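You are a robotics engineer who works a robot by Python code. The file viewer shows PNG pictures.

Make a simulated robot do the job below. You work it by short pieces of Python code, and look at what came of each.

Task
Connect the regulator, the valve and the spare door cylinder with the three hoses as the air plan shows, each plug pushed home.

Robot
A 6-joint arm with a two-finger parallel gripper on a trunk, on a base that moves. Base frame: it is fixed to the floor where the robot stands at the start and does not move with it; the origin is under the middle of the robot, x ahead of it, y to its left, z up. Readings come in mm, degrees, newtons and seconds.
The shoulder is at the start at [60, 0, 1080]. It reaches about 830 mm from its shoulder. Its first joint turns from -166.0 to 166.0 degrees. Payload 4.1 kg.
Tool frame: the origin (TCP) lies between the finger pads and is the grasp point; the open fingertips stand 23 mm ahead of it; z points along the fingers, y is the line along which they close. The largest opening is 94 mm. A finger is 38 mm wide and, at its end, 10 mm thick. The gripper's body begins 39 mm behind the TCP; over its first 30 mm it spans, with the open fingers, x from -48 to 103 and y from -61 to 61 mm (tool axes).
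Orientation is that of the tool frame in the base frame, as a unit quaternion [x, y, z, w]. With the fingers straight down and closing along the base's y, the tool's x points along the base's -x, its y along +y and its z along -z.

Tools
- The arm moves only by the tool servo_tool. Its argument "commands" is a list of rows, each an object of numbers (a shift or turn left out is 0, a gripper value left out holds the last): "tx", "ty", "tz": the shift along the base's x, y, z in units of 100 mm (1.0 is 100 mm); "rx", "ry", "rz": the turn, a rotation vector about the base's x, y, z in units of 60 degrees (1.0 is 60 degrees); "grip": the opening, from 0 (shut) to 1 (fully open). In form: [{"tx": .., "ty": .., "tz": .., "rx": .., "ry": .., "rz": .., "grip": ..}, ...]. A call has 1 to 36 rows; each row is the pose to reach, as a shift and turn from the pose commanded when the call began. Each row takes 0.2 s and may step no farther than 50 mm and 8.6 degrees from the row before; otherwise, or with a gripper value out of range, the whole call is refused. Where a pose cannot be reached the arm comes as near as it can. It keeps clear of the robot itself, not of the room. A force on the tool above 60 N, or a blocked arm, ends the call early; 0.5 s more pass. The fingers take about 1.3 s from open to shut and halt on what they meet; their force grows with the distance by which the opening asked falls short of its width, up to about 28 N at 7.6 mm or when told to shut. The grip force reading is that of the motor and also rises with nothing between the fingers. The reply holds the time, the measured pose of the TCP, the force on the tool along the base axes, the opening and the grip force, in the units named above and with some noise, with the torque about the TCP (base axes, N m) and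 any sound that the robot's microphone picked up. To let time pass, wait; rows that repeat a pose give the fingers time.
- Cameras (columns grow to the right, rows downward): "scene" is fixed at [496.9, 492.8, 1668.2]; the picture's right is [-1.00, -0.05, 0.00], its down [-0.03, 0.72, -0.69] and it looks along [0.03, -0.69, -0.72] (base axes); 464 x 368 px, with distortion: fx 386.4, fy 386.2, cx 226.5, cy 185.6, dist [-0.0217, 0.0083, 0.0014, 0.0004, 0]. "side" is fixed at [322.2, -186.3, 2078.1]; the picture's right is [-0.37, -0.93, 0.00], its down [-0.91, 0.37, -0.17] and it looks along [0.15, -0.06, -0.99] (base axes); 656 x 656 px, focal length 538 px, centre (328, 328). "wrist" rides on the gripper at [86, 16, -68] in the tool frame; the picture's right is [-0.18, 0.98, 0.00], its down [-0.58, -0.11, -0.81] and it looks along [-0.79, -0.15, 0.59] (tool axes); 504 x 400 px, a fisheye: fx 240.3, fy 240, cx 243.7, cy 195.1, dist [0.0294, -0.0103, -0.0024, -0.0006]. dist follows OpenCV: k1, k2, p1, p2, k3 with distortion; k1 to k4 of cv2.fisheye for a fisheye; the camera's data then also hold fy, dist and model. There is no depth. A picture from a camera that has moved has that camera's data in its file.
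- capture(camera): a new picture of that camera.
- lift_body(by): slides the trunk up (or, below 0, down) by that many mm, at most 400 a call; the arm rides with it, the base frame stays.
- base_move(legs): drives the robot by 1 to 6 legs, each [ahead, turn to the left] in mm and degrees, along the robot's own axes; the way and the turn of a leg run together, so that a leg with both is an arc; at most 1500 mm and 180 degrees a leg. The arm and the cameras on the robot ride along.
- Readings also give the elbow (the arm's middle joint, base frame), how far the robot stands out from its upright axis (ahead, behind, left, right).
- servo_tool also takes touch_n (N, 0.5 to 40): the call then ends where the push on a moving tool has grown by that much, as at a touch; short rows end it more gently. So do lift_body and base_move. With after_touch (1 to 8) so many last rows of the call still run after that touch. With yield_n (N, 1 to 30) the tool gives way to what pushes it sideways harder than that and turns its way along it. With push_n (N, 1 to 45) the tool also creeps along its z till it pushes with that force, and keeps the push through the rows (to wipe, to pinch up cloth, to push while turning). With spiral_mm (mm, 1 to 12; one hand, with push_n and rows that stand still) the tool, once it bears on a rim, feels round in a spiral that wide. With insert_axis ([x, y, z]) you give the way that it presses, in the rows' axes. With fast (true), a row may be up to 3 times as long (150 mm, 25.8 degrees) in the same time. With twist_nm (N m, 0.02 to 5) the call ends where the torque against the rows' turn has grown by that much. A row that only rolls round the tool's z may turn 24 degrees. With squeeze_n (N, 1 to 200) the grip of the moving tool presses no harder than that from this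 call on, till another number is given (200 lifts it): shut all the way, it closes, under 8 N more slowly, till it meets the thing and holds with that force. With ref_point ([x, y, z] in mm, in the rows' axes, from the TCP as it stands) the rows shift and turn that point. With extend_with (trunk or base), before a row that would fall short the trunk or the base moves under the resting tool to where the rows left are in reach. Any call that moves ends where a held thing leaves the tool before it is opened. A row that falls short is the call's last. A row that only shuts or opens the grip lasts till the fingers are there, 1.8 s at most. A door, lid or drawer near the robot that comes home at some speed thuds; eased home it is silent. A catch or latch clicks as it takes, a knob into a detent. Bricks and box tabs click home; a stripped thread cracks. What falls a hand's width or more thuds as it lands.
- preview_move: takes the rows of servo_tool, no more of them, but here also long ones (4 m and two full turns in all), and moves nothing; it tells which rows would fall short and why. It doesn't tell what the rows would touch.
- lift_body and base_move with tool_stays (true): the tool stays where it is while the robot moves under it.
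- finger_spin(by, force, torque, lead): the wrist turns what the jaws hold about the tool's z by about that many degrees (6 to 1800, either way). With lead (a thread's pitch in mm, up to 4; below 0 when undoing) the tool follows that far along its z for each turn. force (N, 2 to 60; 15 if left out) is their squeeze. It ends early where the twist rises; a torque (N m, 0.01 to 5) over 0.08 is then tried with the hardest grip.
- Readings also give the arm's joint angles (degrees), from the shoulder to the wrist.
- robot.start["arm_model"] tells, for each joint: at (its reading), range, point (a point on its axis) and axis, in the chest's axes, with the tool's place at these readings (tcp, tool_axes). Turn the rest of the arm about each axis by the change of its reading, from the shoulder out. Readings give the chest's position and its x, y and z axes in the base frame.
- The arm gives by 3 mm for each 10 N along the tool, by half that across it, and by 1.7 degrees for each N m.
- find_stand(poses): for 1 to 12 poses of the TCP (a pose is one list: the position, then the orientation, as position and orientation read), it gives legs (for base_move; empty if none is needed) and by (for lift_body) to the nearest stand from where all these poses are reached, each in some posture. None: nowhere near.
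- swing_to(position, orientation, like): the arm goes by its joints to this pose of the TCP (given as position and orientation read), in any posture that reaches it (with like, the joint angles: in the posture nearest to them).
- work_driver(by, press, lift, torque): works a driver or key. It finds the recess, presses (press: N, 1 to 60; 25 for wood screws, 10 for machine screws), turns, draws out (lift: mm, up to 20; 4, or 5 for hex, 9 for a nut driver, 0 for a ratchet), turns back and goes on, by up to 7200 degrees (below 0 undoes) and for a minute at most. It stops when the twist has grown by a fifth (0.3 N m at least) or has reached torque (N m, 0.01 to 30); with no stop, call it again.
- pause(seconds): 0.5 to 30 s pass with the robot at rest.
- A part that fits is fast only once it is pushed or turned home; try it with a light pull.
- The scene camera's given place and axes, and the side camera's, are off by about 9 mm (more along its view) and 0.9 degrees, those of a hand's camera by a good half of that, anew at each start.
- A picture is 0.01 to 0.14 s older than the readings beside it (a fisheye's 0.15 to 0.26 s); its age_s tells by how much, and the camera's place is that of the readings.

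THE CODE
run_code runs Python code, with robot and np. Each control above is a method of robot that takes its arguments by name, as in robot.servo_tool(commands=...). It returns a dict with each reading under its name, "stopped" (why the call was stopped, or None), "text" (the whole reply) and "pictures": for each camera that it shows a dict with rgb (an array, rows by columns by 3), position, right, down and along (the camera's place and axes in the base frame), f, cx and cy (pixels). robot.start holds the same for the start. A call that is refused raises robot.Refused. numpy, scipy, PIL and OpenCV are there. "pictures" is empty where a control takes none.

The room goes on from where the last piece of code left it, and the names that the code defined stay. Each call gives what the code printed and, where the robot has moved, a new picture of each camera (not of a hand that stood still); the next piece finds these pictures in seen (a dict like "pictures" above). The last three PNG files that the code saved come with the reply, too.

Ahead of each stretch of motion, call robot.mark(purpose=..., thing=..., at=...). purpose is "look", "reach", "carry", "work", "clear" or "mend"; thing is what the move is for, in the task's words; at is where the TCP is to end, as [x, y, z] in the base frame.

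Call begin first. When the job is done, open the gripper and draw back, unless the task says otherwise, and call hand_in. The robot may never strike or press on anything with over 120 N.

Request:
begin()

```text
The code runs in /workdir/runs/start0.
time: 0.0
position: [380.1, 189.0, 1224.4]
orientation: [0.0, 1.0, 0.001, 0.0]
contact_force: [-0.1, 0.1, -0.1]
moment: [0.01, -0.03, -0.03]
width: 93.9
grip_force: 0.0
joint angles: [-30.6, -0.5, 0.0, 95.1, 0.0, 85.5, 30.6]
elbow: [89.5, 17.9, 1391.1]
trunk travel left (down, up): [-510.0, 80.0]
robot x, y, heading: [0.7, -1.0, -0.1]
stands out: [431.0, 255.0, 268.0, 268.0]
chest position: [0.4, -0.5, 1080.7]
chest axes: [[1.0, 0.0, 0.0], [0.0, 1.0, -0.0001], [0.0, 0.0001, 1.0]]
at 0 s; pictures: scene, wrist, side
```

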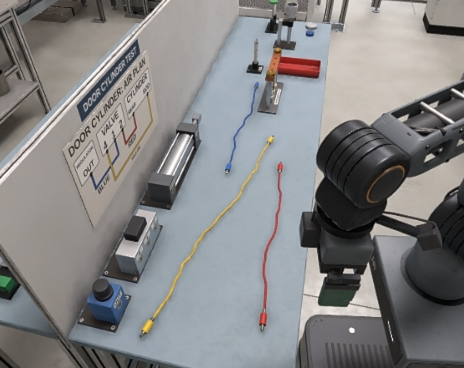

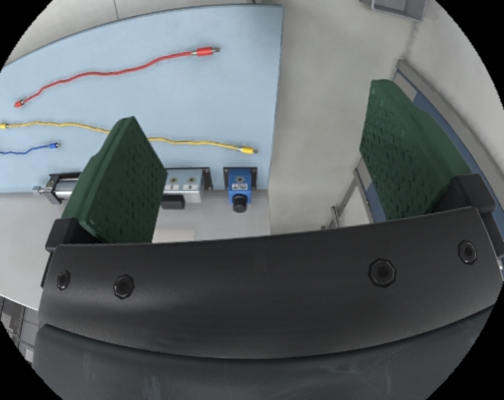

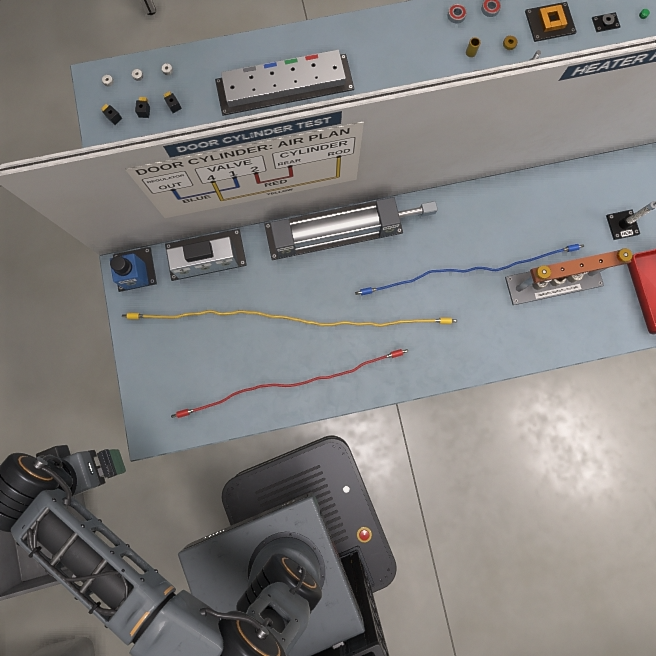

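```python
import cv2, json
from PIL import Image
S=robot.start
print(S.keys())
for k,v in S['pictures'].items():
    print(k,{a:(b if a!='rgb' else b.shape) for a,b in v.items()})
print(S['arm_model'])
def crop(p,x0,y0,x1,y1,s,name):
    im=p['rgb'][y0:y1,x0:x1]
    im=cv2.resize(im,None,fx=s,fy=s,interpolation=cv2.INTER_CUBIC)
    Image.fromarray(im).save(name)
P=S['pictures']
crop(P['side'],90,100,450,340,4,'a.png')
crop(P['scene'],40,30,300,350,4,'b.png')
crop(P['wrist'],0,20,300,240,4,'c.png')
```

```text
dict_keys(['stopped', 'text', 'time', 'position', 'orientation', 'contact_force', 'moment', 'width', 'grip_force', 'joint angles', 'elbow', 'trunk travel left (down, up)', 'robot x, y, heading', 'stands out', 'chest position', 'chest axes', 'pictures', 'arm_model'])
scene {'position': array([ 496.9,  492.8, 1668.2]), 'right': array([-0.999 , -0.0452,  0.    ]), 'down': array([-0.0326,  0.7211, -0.6921]), 'along': array([ 0.0313, -0.6914, -0.7218]), 'f': 386.4, 'cx': 226.5, 'cy': 185.6, 'fy': 386.2, 'dist': array([-0.0217,  0.0083,  0.0014,  0.0004,  0.    ]), 'model': 'radial', 'age_s': 0.02, 'rgb': (368, 464, 3)}
wrist {'position': array([ 295.5,  205.2, 1293.1]), 'right': array([ 1.825e-01,  9.832e-01, -1.000e-04]), 'down': array([ 0.582 , -0.1079,  0.806 ]), 'along': array([ 0.7924, -0.1471, -0.592 ]), 'f': 240.3, 'cx': 243.7, 'cy': 195.1, 'fy': 240.0, 'dist': array([ 0.0294, -0.0103, -0.0024, -0.0006]), 'model': 'fisheye', 'age_s': 0.244, 'rgb': (400, 504, 3)}
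side {'position': array([ 322.2, -186.3, 2078.1]), 'right': array([-0.3736, -0.9276,  0.    ]), 'down': array([-0.9147,  0.3684, -0.1662]), 'along': array([ 0.1542, -0.0621, -0.9861]), 'f': 537.7, 'cx': 328.0, 'cy': 328.0, 'age_s': 0.02, 'rgb': (656, 656, 3)}
{'at': [-30.63, -0.53, 0.0, 95.07, 0.0, 85.46, 30.64], 'range': [[-164.0, 164.0], [-84.0, 118.0], [0.0, 0.0], [2.0, 147.0], [-164.0, 164.0], [-115.0, 115.0], [-172.0, 172.0]], 'point': [[60.0, -0.1, -160.8], [60.0, -0.1, 0.1], [59.3, -0.5, 93.7], [88.7, 16.9, 312.6], [183.7, 73.1, 340.1], [380.1, 189.4, 322.0], [380.1, 189.4, 252.0]], 'axis': [[0.0, 0.0001, -1.0], [-0.5095, 0.8604, 0.0001], [0.0, 0.0, 0.0], [-0.5095, 0.8604, 0.0001], [0.8577, 0.5079, -0.0792], [-0.5095, 0.8604, 0.0], [0.0, 0.0, -1.0]], 'slides': [False, False, False, False, False, False, False], 'tcp': [380.1, 189.4, 145.0], 'tool_axes': [[-1.0, 0.0001, 0.0], [0.0001, 1.0, 0.0], [0.0, 0.0, -1.0]]}
at 0 s; pictures: a.png, b.png, c.png
```

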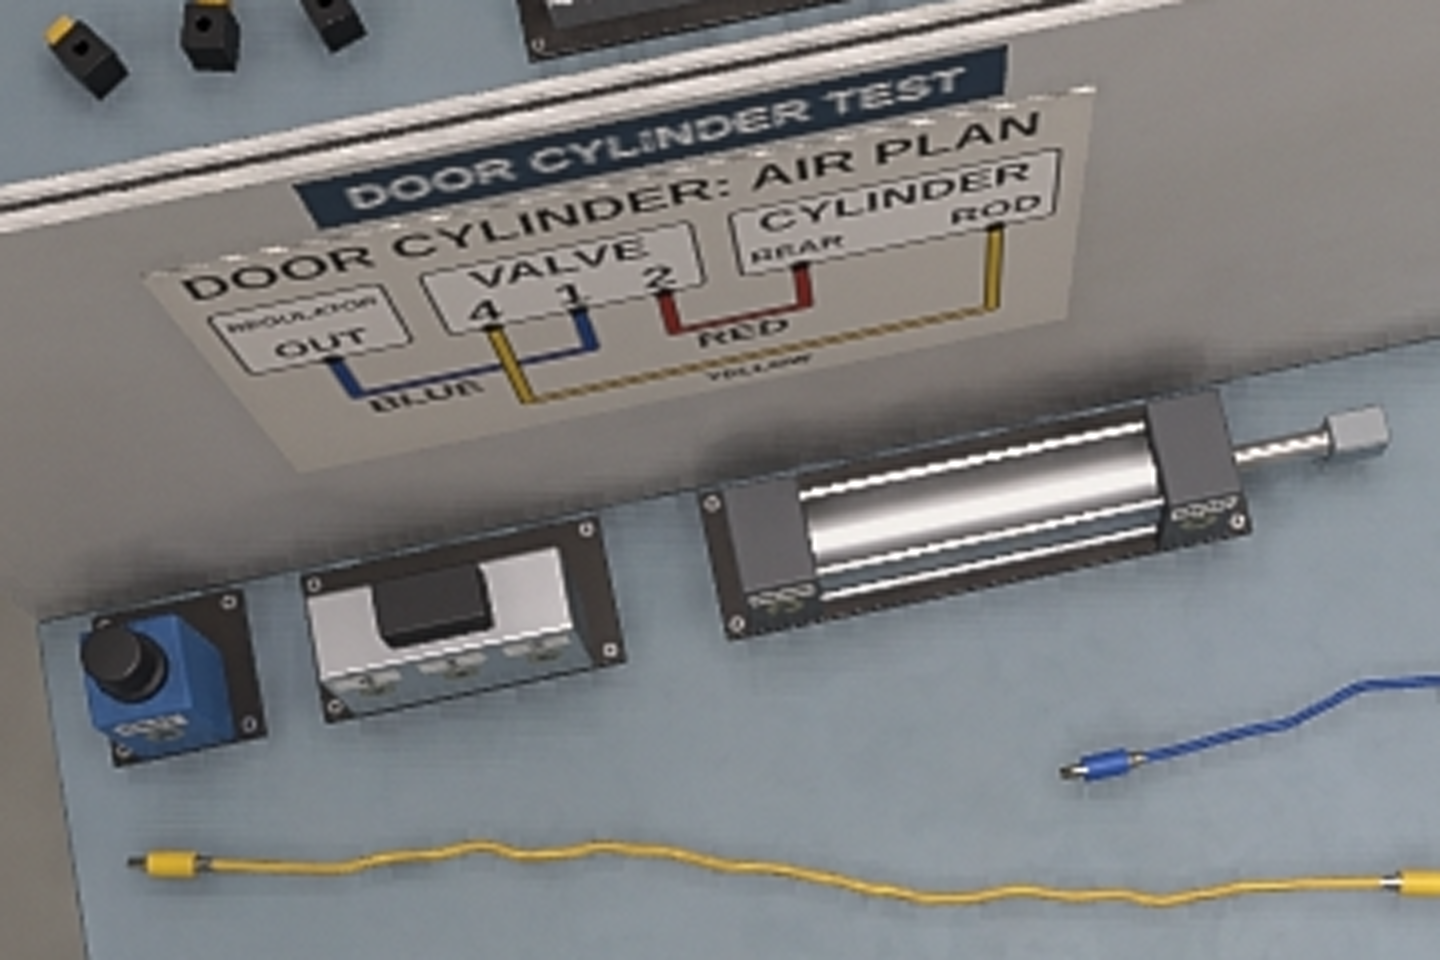

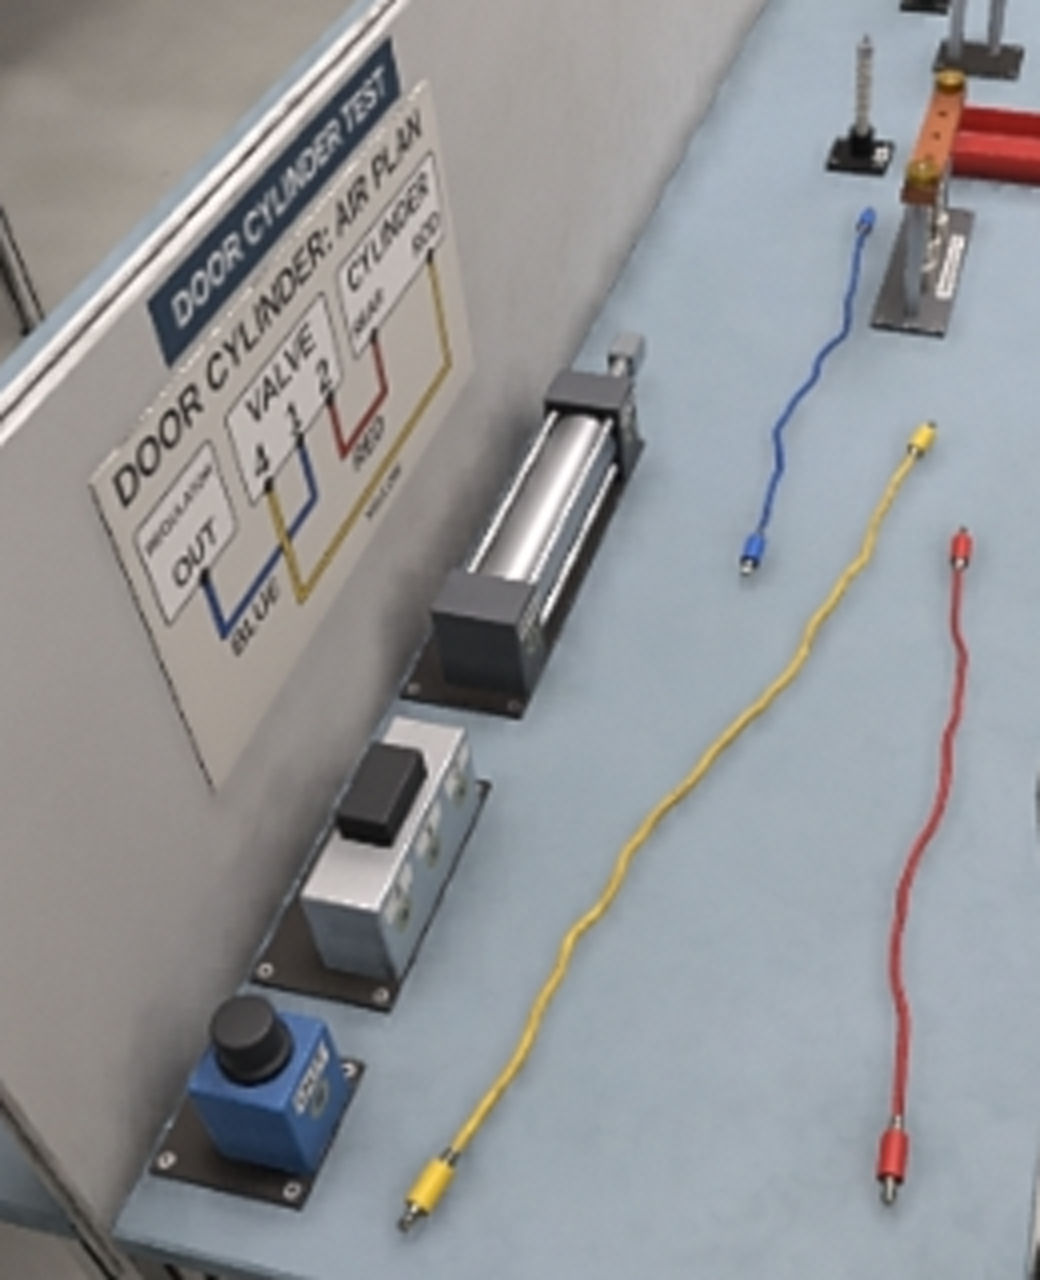

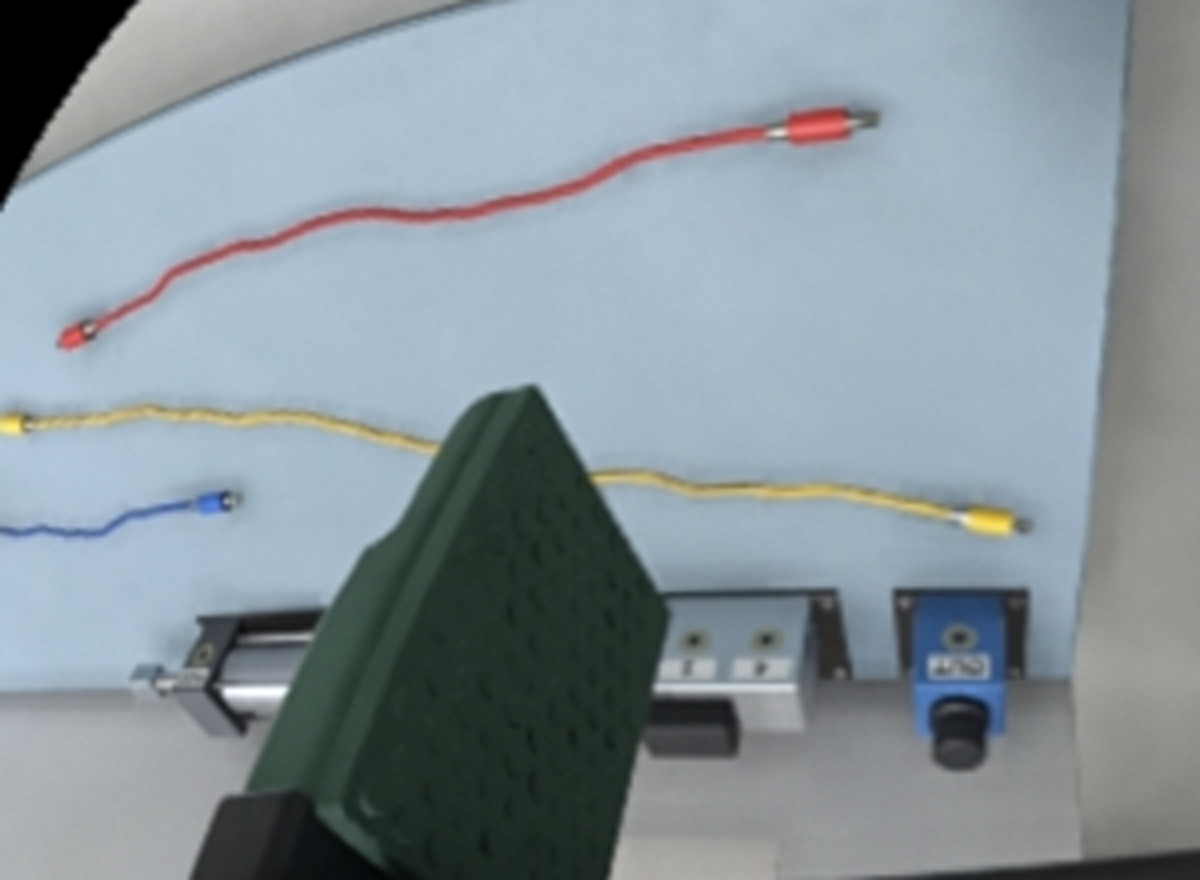

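```python
from scipy.spatial.transform import Rotation as Rot
def avgcap(cam,n=8):
    ps=[robot.capture(camera=cam)['pictures'][cam] for i in range(n)]
    p=dict(ps[-1]); p['rgb']=np.clip(np.mean([q['rgb'].astype(float) for q in ps],0),0,255).round().astype(np.uint8)
    for k in ('position','right','down','along'):
        p[k]=np.mean([q[k] for q in ps],0)
    return p
A={c:avgcap(c) for c in ('scene','side','wrist')}
def ray(p,u,v):
    K=np.array([[p['f'],0,p['cx']],[0,p.get('fy',p['f']),p['cy']],[0,0,1]])
    pt=np.array([[[u,v]]],float)
    m=p.get('model')
    if m=='fisheye': n=cv2.fisheye.undistortPoints(pt,K,np.array(p['dist'],float))[0,0]
    elif m=='radial': n=cv2.undistortPoints(pt,K,np.array(p['dist'],float))[0,0]
    else: n=np.array([(u-p['cx'])/p['f'],(v-p['cy'])/p['f']])
    d=n[0]*np.array(p['right'])+n[1]*np.array(p['down'])+np.array(p['along'])
    return np.array(p['position'],float),d/np.linalg.norm(d)
def proj(p,X):
    X=np.atleast_2d(X)-p['position']
    c=np.stack([X@p['right'],X@p['down'],X@p['along']],1)
    m=p.get('model'); fy=p.get('fy',p['f'])
    if m=='fisheye':
        r=np.hypot(c[:,0],c[:,1]); th=np.arctan2(r,c[:,2]); k=p['dist']
        td=th*(1+k[0]*th**2+k[1]*th**4+k[2]*th**6+k[3]*th**8)
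        x=c[:,0]/np.maximum(r,1e-9)*td; y=c[:,1]/np.maximum(r,1e-9)*td
    else:
        x=c[:,0]/c[:,2]; y=c[:,1]/c[:,2]
        if m=='radial':
            k1,k2,p1,p2,k3=p['dist']; r2=x*x+y*y; s=1+k1*r2+k2*r2**2+k3*r2**3
            x,y=x*s+2*p1*x*y+p2*(r2+2*x*x), y*s+p1*(r2+2*y*y)+2*p2*x*y
    return np.stack([p['f']*x+p['cx'],fy*y+p['cy']],1)
def tri(obs):
    M=np.zeros((3,3));b=np.zeros(3);rs=[ray(*o) for o in obs]
    for o,d in rs:
        Q=np.eye(3)-np.outer(d,d);M+=Q;b+=Q@o
    X=np.linalg.solve(M,b)
    return X,[float(np.linalg.norm(np.cross(X-o,d))) for o,d in rs]
def onz(p,u,v,z):
    o,d=ray(p,u,v);return o+d*(z-o[2])/d[2]
def gcrop(p,x0,y0,x1,y1,s,name=None,step=10,pts=None):
    rgb=p['rgb'] if isinstance(p,dict) else p
    M=np.array([[s,0,-x0*s],[0,s,-y0*s]],float)
    im=cv2.warpAffine(rgb,M,(int((x1-x0)*s),int((y1-y0)*s)),flags=cv2.INTER_CUBIC)
    for x in range(int(np.ceil(x0/step)*step),int(x1),step):
        X=int((x-x0)*s);cv2.line(im,(X,0),(X,8),(255,0,255),1);cv2.putText(im,str(x),(X-12,20),0,0.4,(255,0,255),1)
    for y in range(int(np.ceil(y0/step)*step),int(y1),step):
        Y=int((y-y0)*s);cv2.line(im,(0,Y),(8,Y),(255,0,255),1);cv2.putText(im,str(y),(10,Y+4),0,0.4,(255,0,255),1)
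    if pts is not None:
        for u,v in pts: cv2.drawMarker(im,(int(round((u-x0)*s)),int(round((v-y0)*s))),(0,255,0),cv2.MARKER_CROSS,9,1)
    if name: Image.fromarray(im).save(name)
    return im
gcrop(A['side'],100,190,280,330,8,'a.png')
gcrop(A['scene'],60,160,200,350,8,'b.png')
gcrop(A['wrist'],150,130,280,220,10,'c.png')
```

```text
at 0 s; pictures: a.png, b.png, c.png
```

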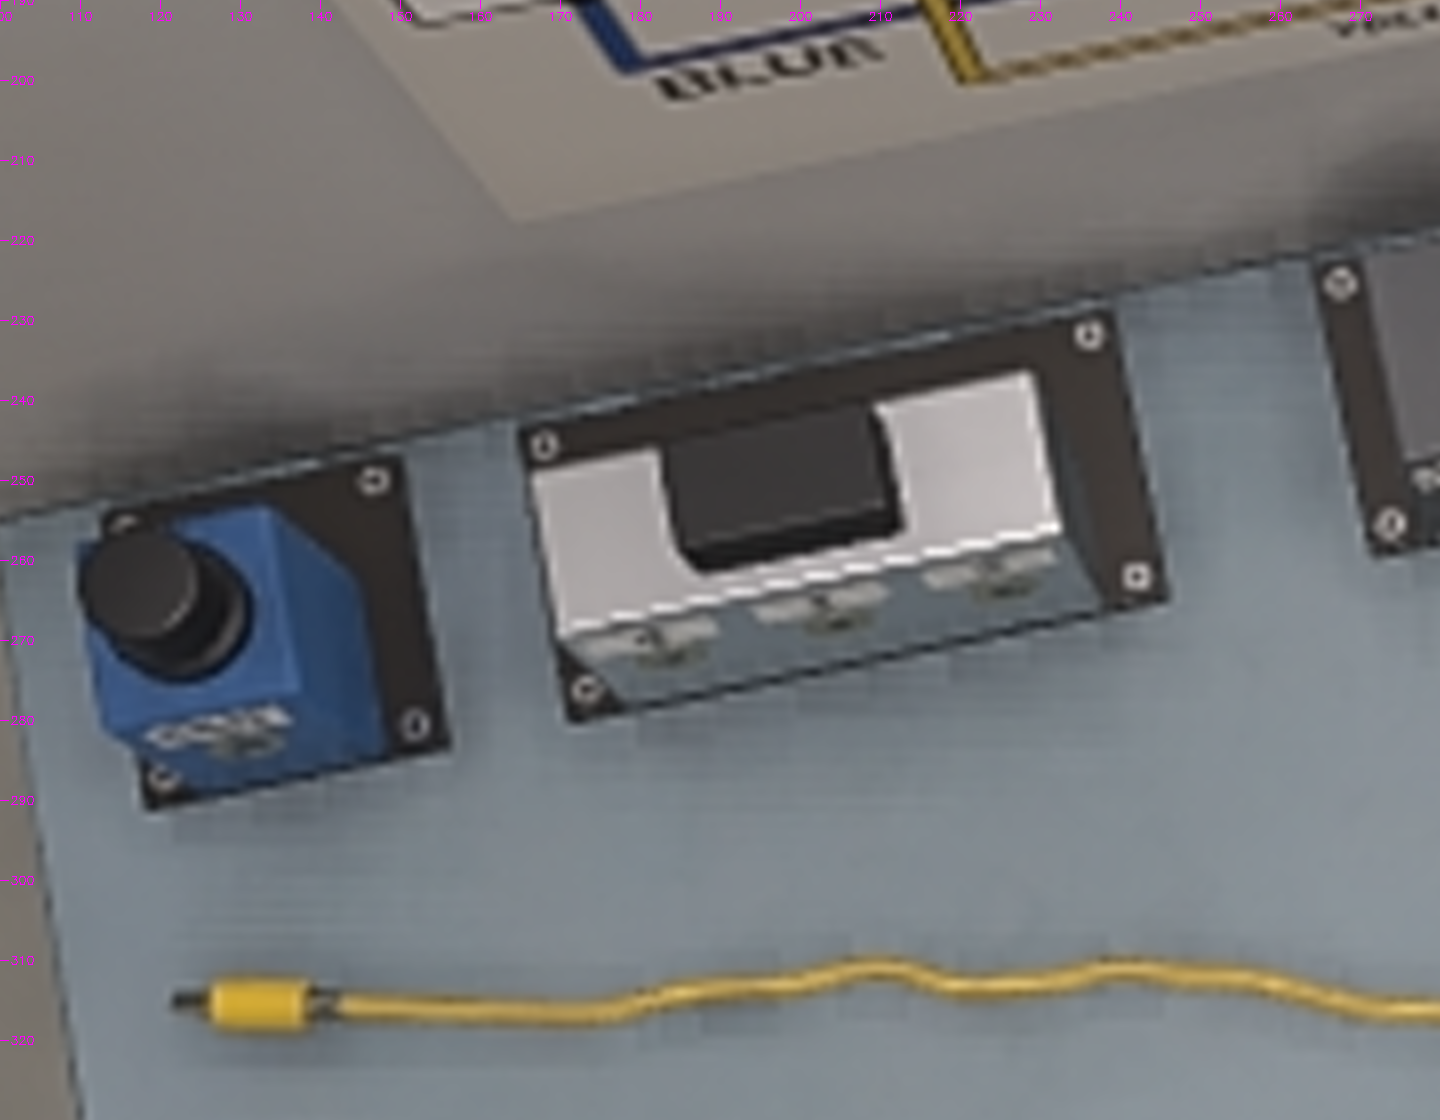

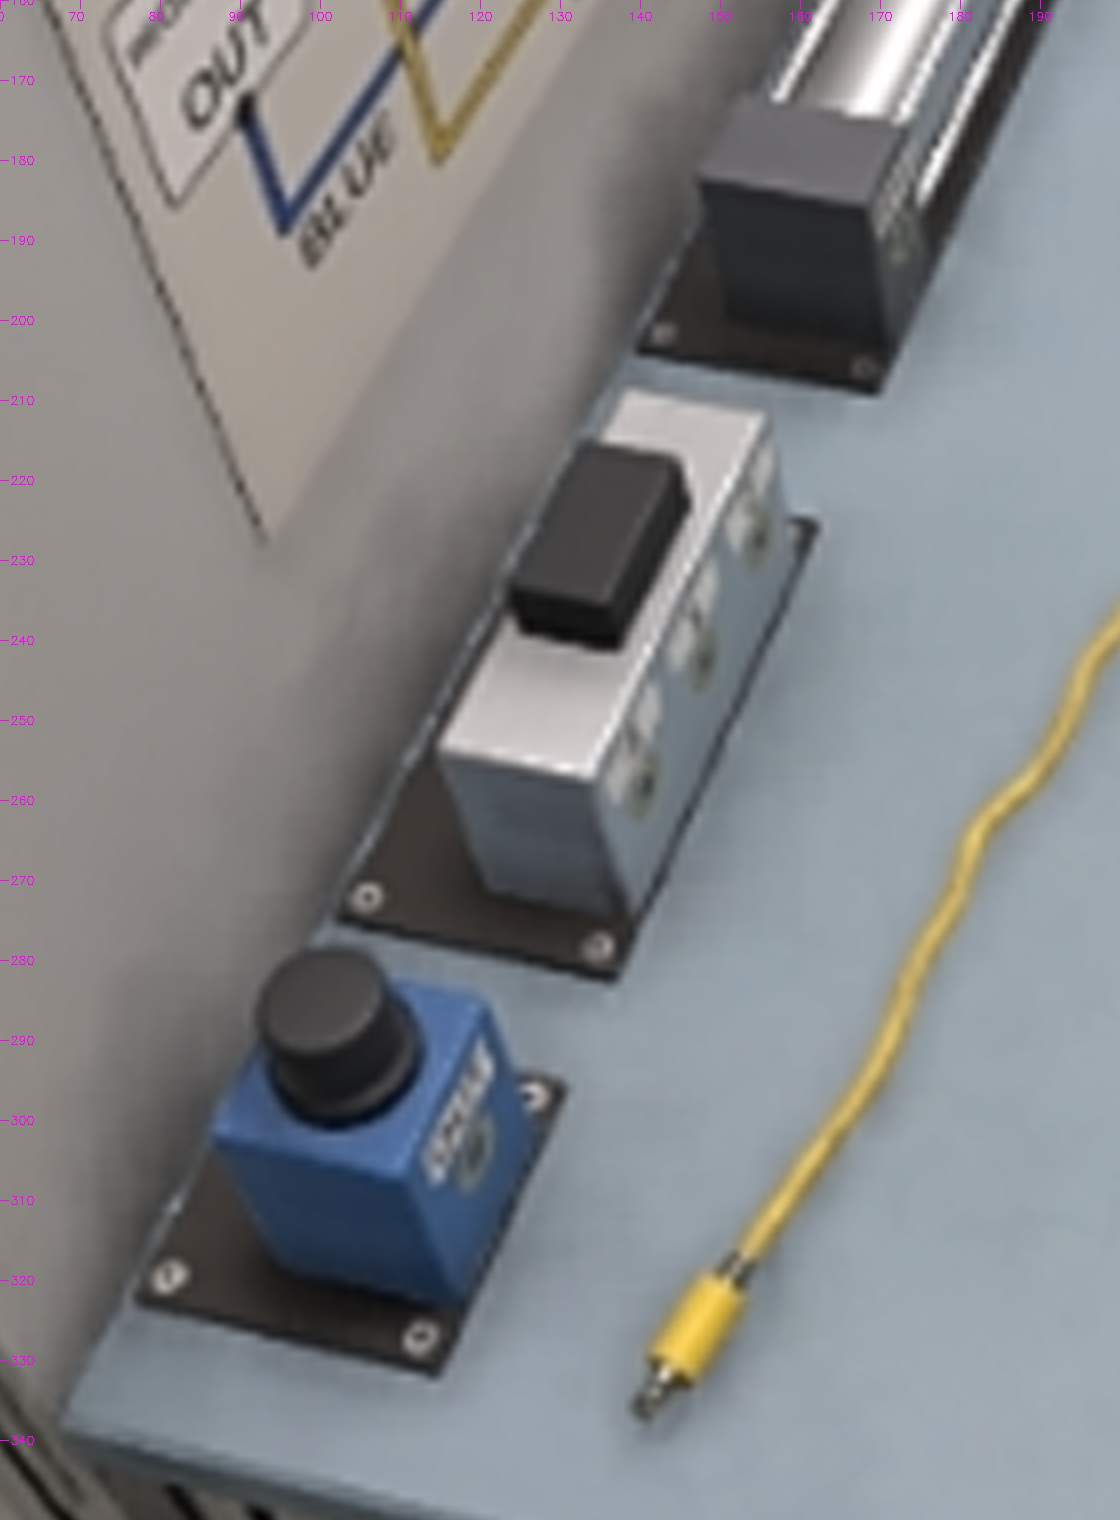

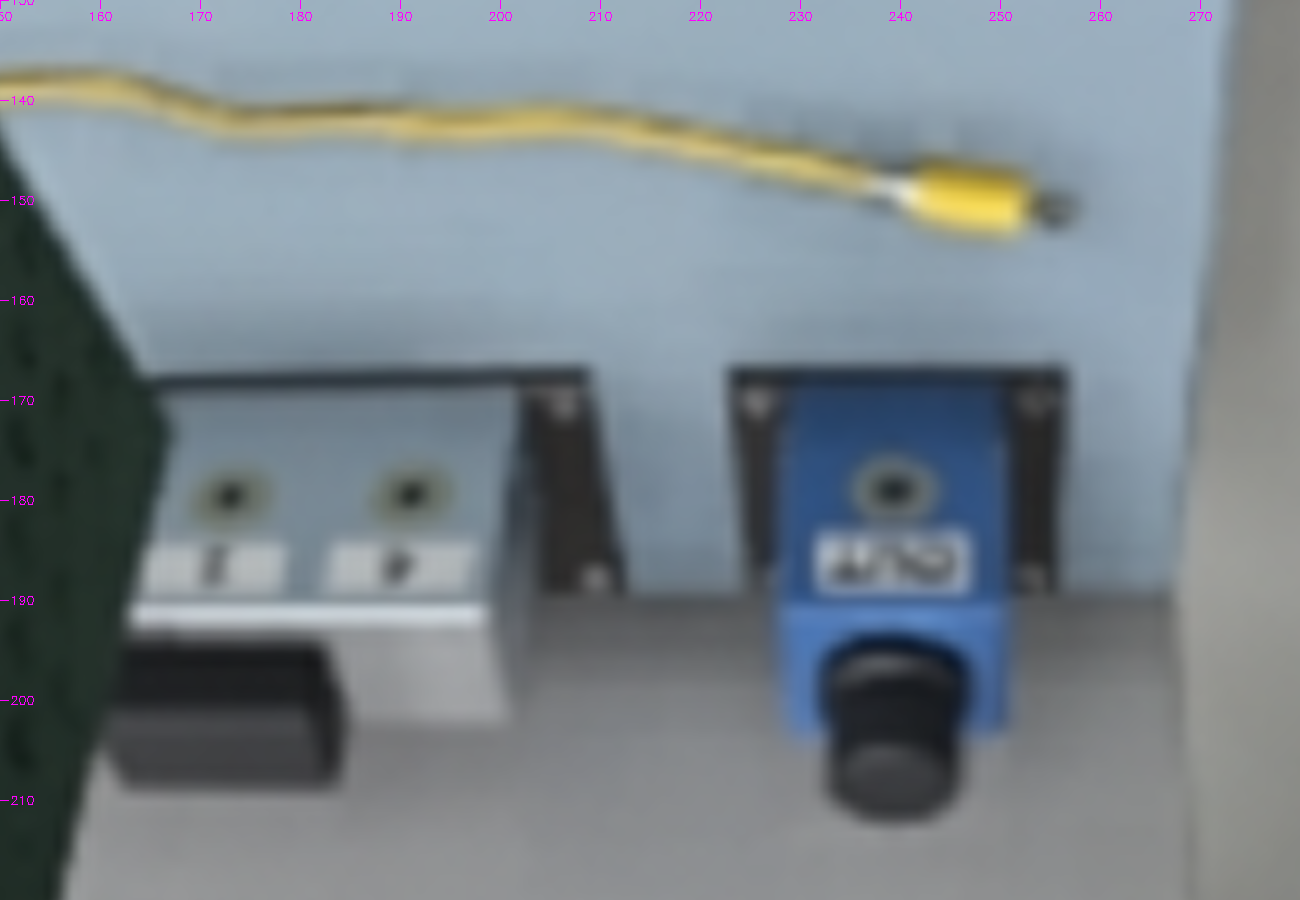

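```python
gcrop(A['side'],255,180,465,370,7,'a.png')
gcrop(A['scene'],160,60,310,200,9,'b.png')
im1=gcrop(A['side'],490,200,656,320,6); im2=gcrop(A['wrist'],0,85,100,205,6)
Image.fromarray(np.hstack([im1,im2])).save('c.png')
def blob(p,u,v,col,r=12):
    im=p['rgb'].astype(float);R,G,B=im[...,0],im[...,1],im[...,2]
    sc={'r':(R-(G+B)/2)>50,'y':((R+G)/2-B)>60,'b':(B-(R+G)/2)>55}[col].astype(np.uint8)
    m=np.zeros_like(sc);cv2.circle(m,(int(u),int(v)),r,1,-1)
    m=cv2.morphologyEx(m*sc,cv2.MORPH_OPEN,np.ones((3,3),np.uint8))
    n,l,st,ce=cv2.connectedComponentsWithStats(m)
    if n<2: return None
    i=1+np.argmax(st[1:,4]);return ce[i].round(1),st[i,4]
for cam,L in dict(side=[(132,315,'y'),(446,321,'y'),(182,413,'r'),(397,353,'r'),(367,291,'b'),(573,248,'b')],scene=[(147,326,'y'),(271,139,'y'),(263,318,'r'),(280,167,'r'),(228,168,'b'),(256,85,'b')],wrist=[(247,150,'y'),(205,51,'r'),(18,104,'r'),(53,145,'b')]).items():
    for u,v,c in L: print(cam,c,blob(A[cam],u,v,c,8))
```

```text
side y (array([132.5, 315.5]), np.int32(68))
side y (array([445.5, 320.5]), np.int32(68))
side r (array([181.7, 413. ]), np.int32(68))
side r (array([396.6, 353. ]), np.int32(68))
side b (array([366.1, 290.6]), np.int32(48))
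side b (array([573.4, 247.3]), np.int32(51))
scene y (array([147.4, 325.6]), np.int32(78))
scene y (array([270.1, 139.1]), np.int32(21))
scene r (array([262.9, 317.8]), np.int32(74))
scene r (array([279.9, 166.4]), np.int32(25))
scene b (array([228.2, 166.1]), np.int32(23))
scene b None
wrist y (array([246.9, 149.8]), np.int32(56))
wrist r (array([204.4,  51.1]), np.int32(103))
wrist r (array([ 18., 104.]), np.int32(23))
wrist b (array([ 52. , 145.7]), np.int32(34))
at 0 s; pictures: a.png, b.png, c.png
```

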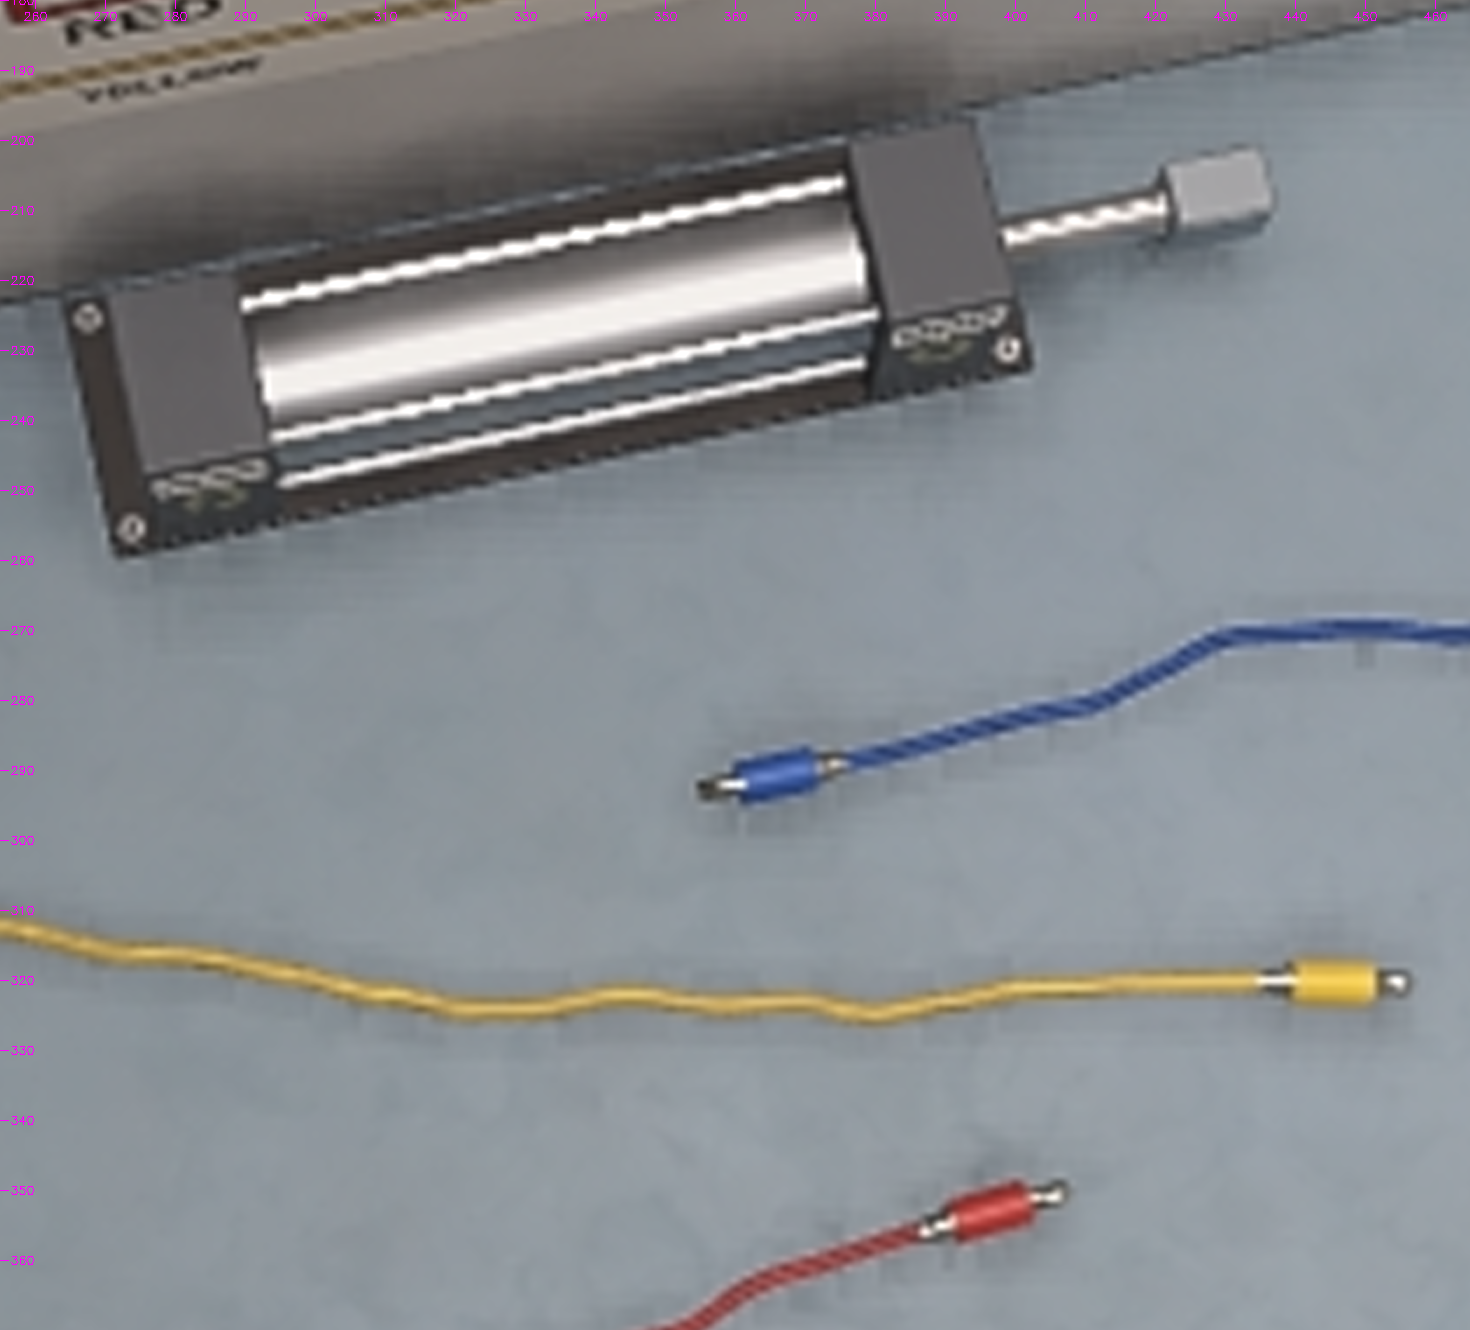

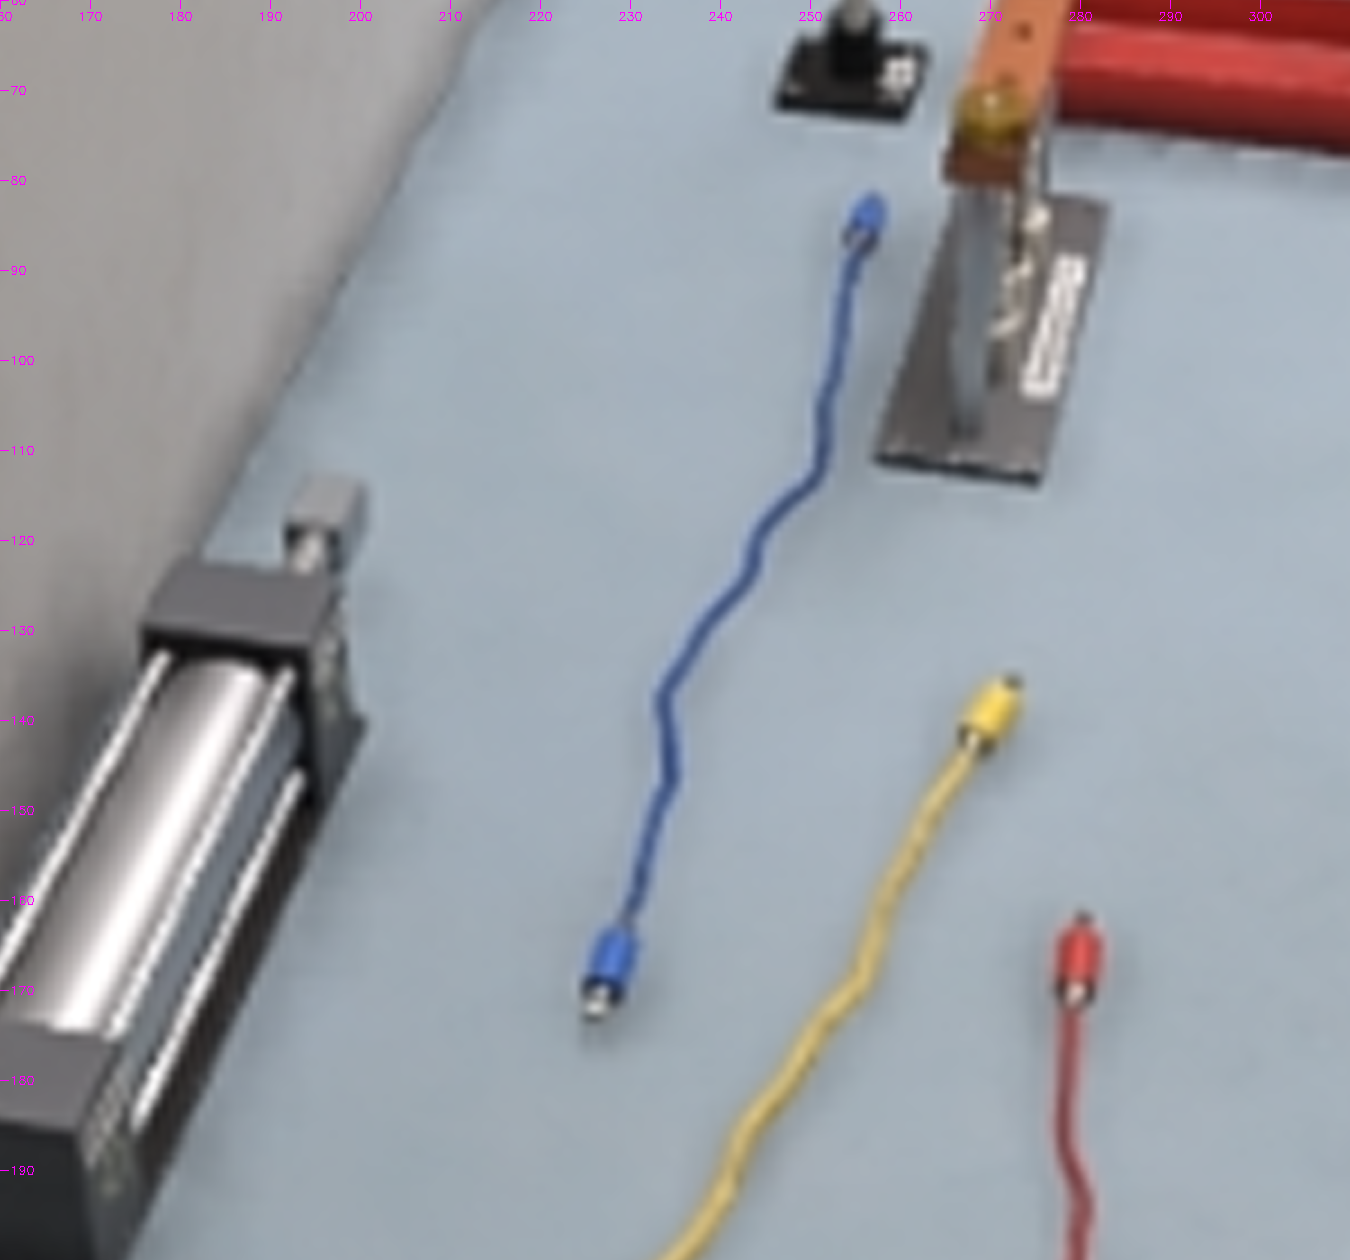

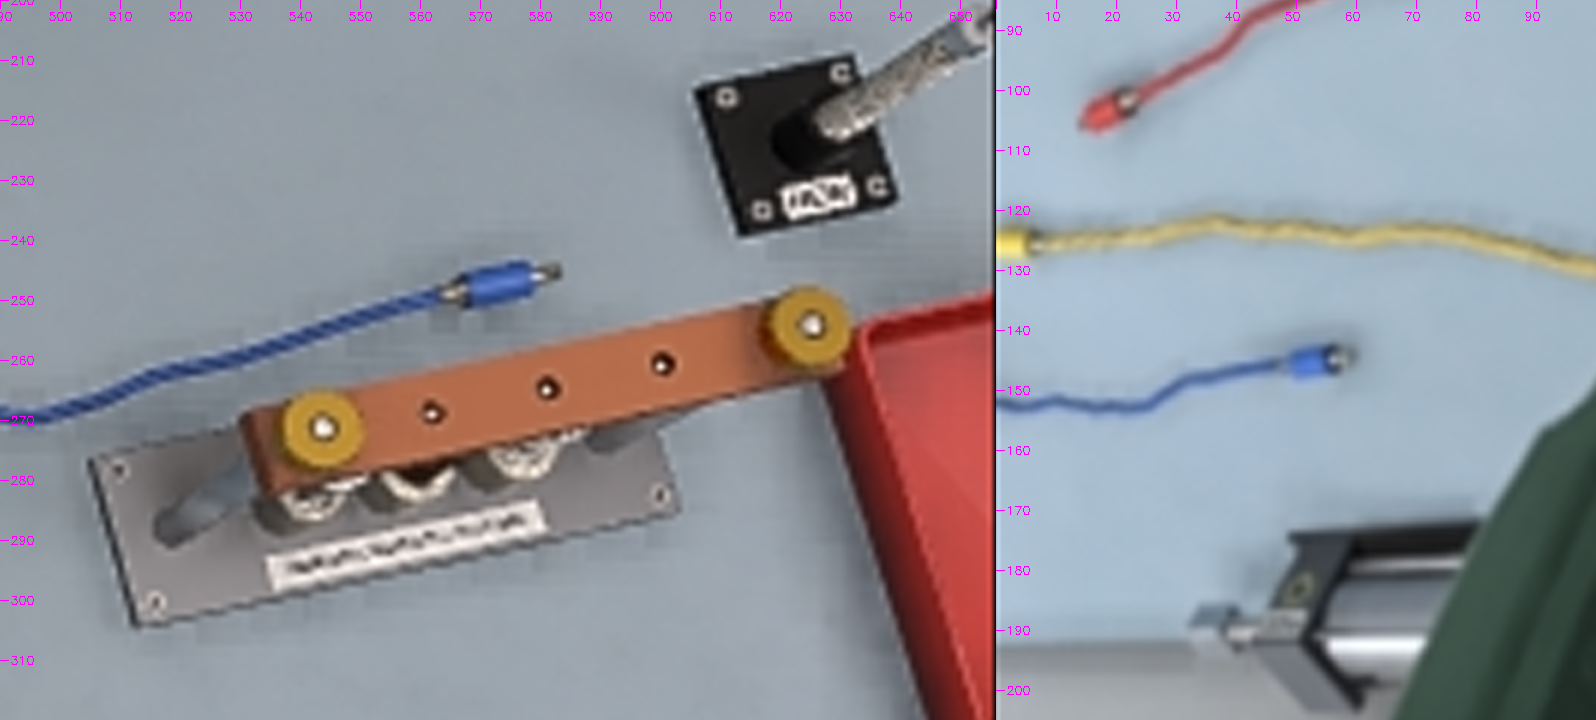

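```python
from scipy.optimize import least_squares
np.set_printoptions(precision=2,suppress=True,linewidth=150)
OB={'side':dict(rBR=(146.6,250),rFR=(151.75,280.4),rFL=(120.1,287.25),vBL=(168,245.5),vFL=(173.25,276.1),vBR=(236.1,231.75),vFR=(242,262),cBL=(267.5,225.4),cFL=(273.6,255.4),
 tBL=(166.6,249.1),tFL=(170,269.6),tBR=(228.75,236.4),tFR=(232.6,256.1),OUT=(130.9,283),p4=(184.4,271.5),p1=(204.75,267.1),p2=(225.4,262.9),REAR=(285.9,251.4),ROD=(389.3,230.1),
 yL=(132.3,315.6),yR=(445.5,320.3),rL=(181.7,413),rR=(396.6,353),bL=(365.9,290.7),bR=(573.2,247.3),nut=(544,271.3),bpFL=(512.3,304.7),bpBL=(504.8,276.2)),
'scene':dict(rBL=(81.25,319.5),rFL=(112.6,327.1),rFR=(126.6,297),vBL=(105.9,272),vFL=(134.75,278.1),vFR=(159.3,226.6),cBL=(143,201.6),cFL=(168,205.9),
 tBL=(114.9,253.5),tFL=(134.25,257.4),tBR=(138.4,208.6),tFR=(156,211.4),OUT=(119.25,304.5),p4=(140.6,257.75),p1=(148.1,242.1),p2=(155,227.25),REAR=(172.9,189.6),ROD=(197,137.4),
 yL=(147.2,326),yR=(270,139.4),rL=(262.9,318.3),rR=(279.9,167),bL=(227.9,167.2),bR=(256.3,84.7),nut=(270.2,70.8),bpFL=(275.5,113.5),bpBL=(257.2,111)),
'wrist':dict(rFL=(253.6,170.2),rFR=(225.7,170.2),rBL=(253.2,187.7),vFL=(206.3,170.4),vBL=(209.5,187.7),OUT=(239.4,178.9),p4=(191.2,179.4),p1=(173.1,179.6),ROD=(50.7,183),tFL=(198.7,191.2),tBL=(201,202.2),
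 yL=(247,149.8),rL=(204.4,51.1),rR=(19,103.3),bL=(53.3,145.2))}
def adj(p,x):
    q=dict(p);R=Rot.from_rotvec(np.radians(x[3:6])).as_matrix()
    q['position']=np.array(p['position'])+x[:3]
    for k in('right','down','along'):q[k]=R@p[k]
    return q
names=sorted({n for c in OB for n in OB[c] if sum(n in OB[d] for d in OB)>1})
X0={n:tri([(A[c],*OB[c][n]) for c in OB if n in OB[c]]) for n in names}
for n in names: print(n,X0[n][0],np.array(X0[n][1]))
cams=list(OB)
def res(x):
    r=[];Xs=dict(zip(names,x[18:].reshape(-1,3)))
    for i,c in enumerate(cams):
        q=adj(A[c],x[6*i:6*i+6]);ns=[n for n in names if n in OB[c]]
        r+=list(((proj(q,[Xs[n] for n in ns])-np.array([OB[c][n] for n in ns]))/0.35).ravel())
        s=0.55 if c=='wrist' else 1
        r+=list(x[6*i:6*i+3]/(6*s))+list(x[6*i+3:6*i+6]/(0.55*s))
    for g in (['rFL','rFR','rBL','vBL','vFL','vFR','cBL','cFL'],['yL','yR','rL','rR','bL','bR'],['OUT','p4','p1','p2','REAR','ROD']):
        z=np.array([Xs[n][2] for n in g]);r+=list((z-z.mean())/0.5)
    return np.array(r)
sol=least_squares(res,np.r_[np.zeros(18),np.concatenate([X0[n][0] for n in names])],loss='soft_l1')
print(sol.x[:18].reshape(3,6),sol.cost)
XB=dict(zip(names,sol.x[18:].reshape(-1,3)))
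for n in names: print(n,XB[n])
AC={c:adj(A[c],sol.x[6*i:6*i+6]) for i,c in enumerate(cams)}
```

```text
OUT [755.98 111.88 896.66] [12.25 11.81  3.29]
REAR [ 693.45 -236.35  890.28] [15.28 15.28]
ROD [ 645.78 -473.55  898.53] [18.93 18.89 12.03]
bL [ 542.16 -375.26  862.04] [18.47 16.58 11.73]
bR [ 458.62 -878.49  836.18] [20.33 20.33]
bpBL [ 456.02 -696.24  836.9 ] [19.3 19.3]
bpFL [ 388.14 -683.98  835.8 ] [17.97 17.97]
cBL [ 780.88 -221.02  853.33] [16. 16.]
cFL [ 706.95 -207.53  853.71] [15.39 15.39]
nut [ 418.14 -712.76  991.67] [17.14 17.14]
p1 [725.   -55.74 897.82] [15.41 13.89  6.69]
p2 [718.39 -99.25 895.57] [14.63 14.63]
p4 [734.05  -9.26 897.28] [14.11 13.03  5.24]
rBL [828.44 137.08 869.62] [4.21 4.21]
rFL [769.4  147.31 860.73] [12.17 11.57  3.13]
rFR [756.32  74.33 859.96] [13.5  12.94  3.67]
rL [441.42 111.3  856.48] [15.05  7.75  8.86]
rR [ 381.94 -382.55  862.15] [18.83 15.5  12.47]
tBL [784.25   4.92 934.8 ] [13.08 13.72  5.26]
tBR [ 761.17 -130.09  929.72] [14.37 14.37]
tFL [737.75  13.87 934.6 ] [12.76 13.24  4.52]
tFR [ 714.91 -121.99  930.85] [14.47 14.47]
vBL [821.21  10.65 860.11] [14.3  13.62  5.12]
vFL [747.31  24.06 859.95] [13.63 12.74  5.16]
vFR [ 719.03 -133.    855.12] [15.53 15.53]
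yL [694.6  142.29 860.75] [12.8  10.94  3.33]
yR [ 413.19 -520.23  846.66] [16.58 16.58]
[[-8.53  1.41 -1.45  0.07  0.63 -0.28]
 [-9.53  4.75  5.32 -0.99 -0.34  0.54]
 [ 7.5  -1.74 -0.8  -0.1   0.26 -0.05]] 18.74622535841285
OUT [741.88 110.   910.74]
REAR [ 679.28 -235.89  910.88]
ROD [ 637.75 -470.6   910.92]
bL [ 534.57 -372.31  876.62]
bR [ 448.01 -857.43  876.72]
bpBL [ 445.6  -682.89  872.43]
bpFL [ 378.87 -670.53  872.06]
cBL [ 765.48 -220.69  874.07]
cFL [ 692.57 -207.7   874.12]
nut [ 408.57 -697.53 1024.84]
p1 [713.04 -55.17 910.93]
p2 [ 704.89 -101.36  911.03]
p4 [721.33  -9.25 910.87]
rBL [828.71 131.44 874.08]
rFL [755.49 144.52 874.22]
rFR [742.62  72.77 874.17]
rL [433.11 109.31 876.78]
rR [ 376.53 -380.58  876.63]
tBL [771.55   4.54 945.72]
tBR [ 746.88 -131.19  946.36]
tFL [725.13  13.6  946.62]
tFR [ 701.15 -123.32  947.61]
vBL [807.09  10.26 874.02]
vFL [734.11  23.4  874.18]
vFR [ 704.73 -134.26  874.08]
yL [681.   139.59 876.77]
yR [ 403.11 -513.09  876.79]
at 0 s; pictures: none, as the robot has not moved
```

```python
def T(**k): return tri([(AC[c],*uv) for c,uv in k.items()])
ang=np.radians(-10.17); n_=np.array([np.cos(ang),np.sin(ang),0]); l_=np.array([-np.sin(ang),np.cos(ang),0]); up=np.array([0,0,1.])
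def loc(X): d=np.array(X)-XB['OUT']; return np.array([d@n_,d@l_,X[2]])
for nm,k in dict(knob=dict(side=(117.5,263.1),scene=(100.4,285),wrist=(239.3,208)),blkFL=dict(side=(184.8,258),scene=(136,235.2),wrist=(180.5,201)),blkFR=dict(side=(211,252.8),scene=(144.5,217)),
   signTL=dict(side=(163.5,146),scene=(77,104.5))).items():
    X,e=T(**k);print(nm,X,loc(X),np.array(e))
for n in names: print(n,loc(XB[n]))
p0=np.array(S['position']);R0=Rot.from_quat(S['orientation']).as_matrix()
tp=[[x,y,z] for y in(47,) for x in(-19,19) for z in(23,0,-39)]+[[x,0,z] for x in(-48,103) for z in(-39,-69)]+[[86,16,-68]]
W=p0+np.array(tp)@R0.T
gcrop(A['scene'],290,180,400,320,9,'a.png',pts=proj(AC['scene'],W))
gcrop(A['side'],20,430,140,510,10,'b.png',pts=proj(AC['side'],W))
tp=[[x,y,z] for y in(47,-47) for x in(-19,19) for z in(23,0,-23,-39)]
gcrop(A['wrist'],0,0,504,400,3,'c.png',step=50,pts=proj(A['wrist'],p0+np.array(tp)@R0.T))
```

```text
knob [768.43 104.83 978.18] [ 27.04  -0.4  978.18] [0.28 0.34 0.33]
blkFL [726.95 -29.66 970.61] [   9.96 -140.1   970.61] [1.1  0.6  0.66]
blkFR [717.94 -84.63 970.61] [  10.79 -195.8   970.61] [0.16 0.16]
signTL [ 803.21 -102.79 1270.4 ] [  97.94 -198.62 1270.4 ] [0.06 0.06]
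OUT [  0.     0.   910.74]
REAR [  -0.55 -351.5   910.88]
ROD [   0.02 -589.86  910.92]
bL [-118.9  -511.34  876.62]
bR [ -118.44 -1004.11   876.72]
bpBL [-151.63 -832.75  872.43]
bpFL [-219.49 -832.36  872.06]
cBL [  81.61 -321.32  874.07]
cFL [   7.56 -321.41  874.12]
nut [-185.49 -853.69 1024.84]
p1 [   0.77 -167.66  910.93]
p2 [   0.91 -214.56  911.03]
p4 [   0.83 -121.    910.87]
rBL [ 81.67  36.44 874.08]
rFL [  7.29  36.39 874.22]
rFR [  7.3  -36.51 874.17]
rL [-303.8   -55.2   876.78]
rR [-273.   -547.38  876.63]
tBL [ 47.82 -98.56 945.72]
tBR [  47.5  -236.52  946.36]
tFL [  0.53 -97.84 946.62]
tFR [   1.1  -236.84  947.61]
vBL [ 81.79 -86.65 874.02]
vFL [  7.64 -86.61 874.18]
vFR [   6.56 -246.98  874.08]
yL [-65.15  18.38 876.77]
yR [-223.43 -673.11  876.79]
at 0 s; pictures: a.png, b.png, c.png
```

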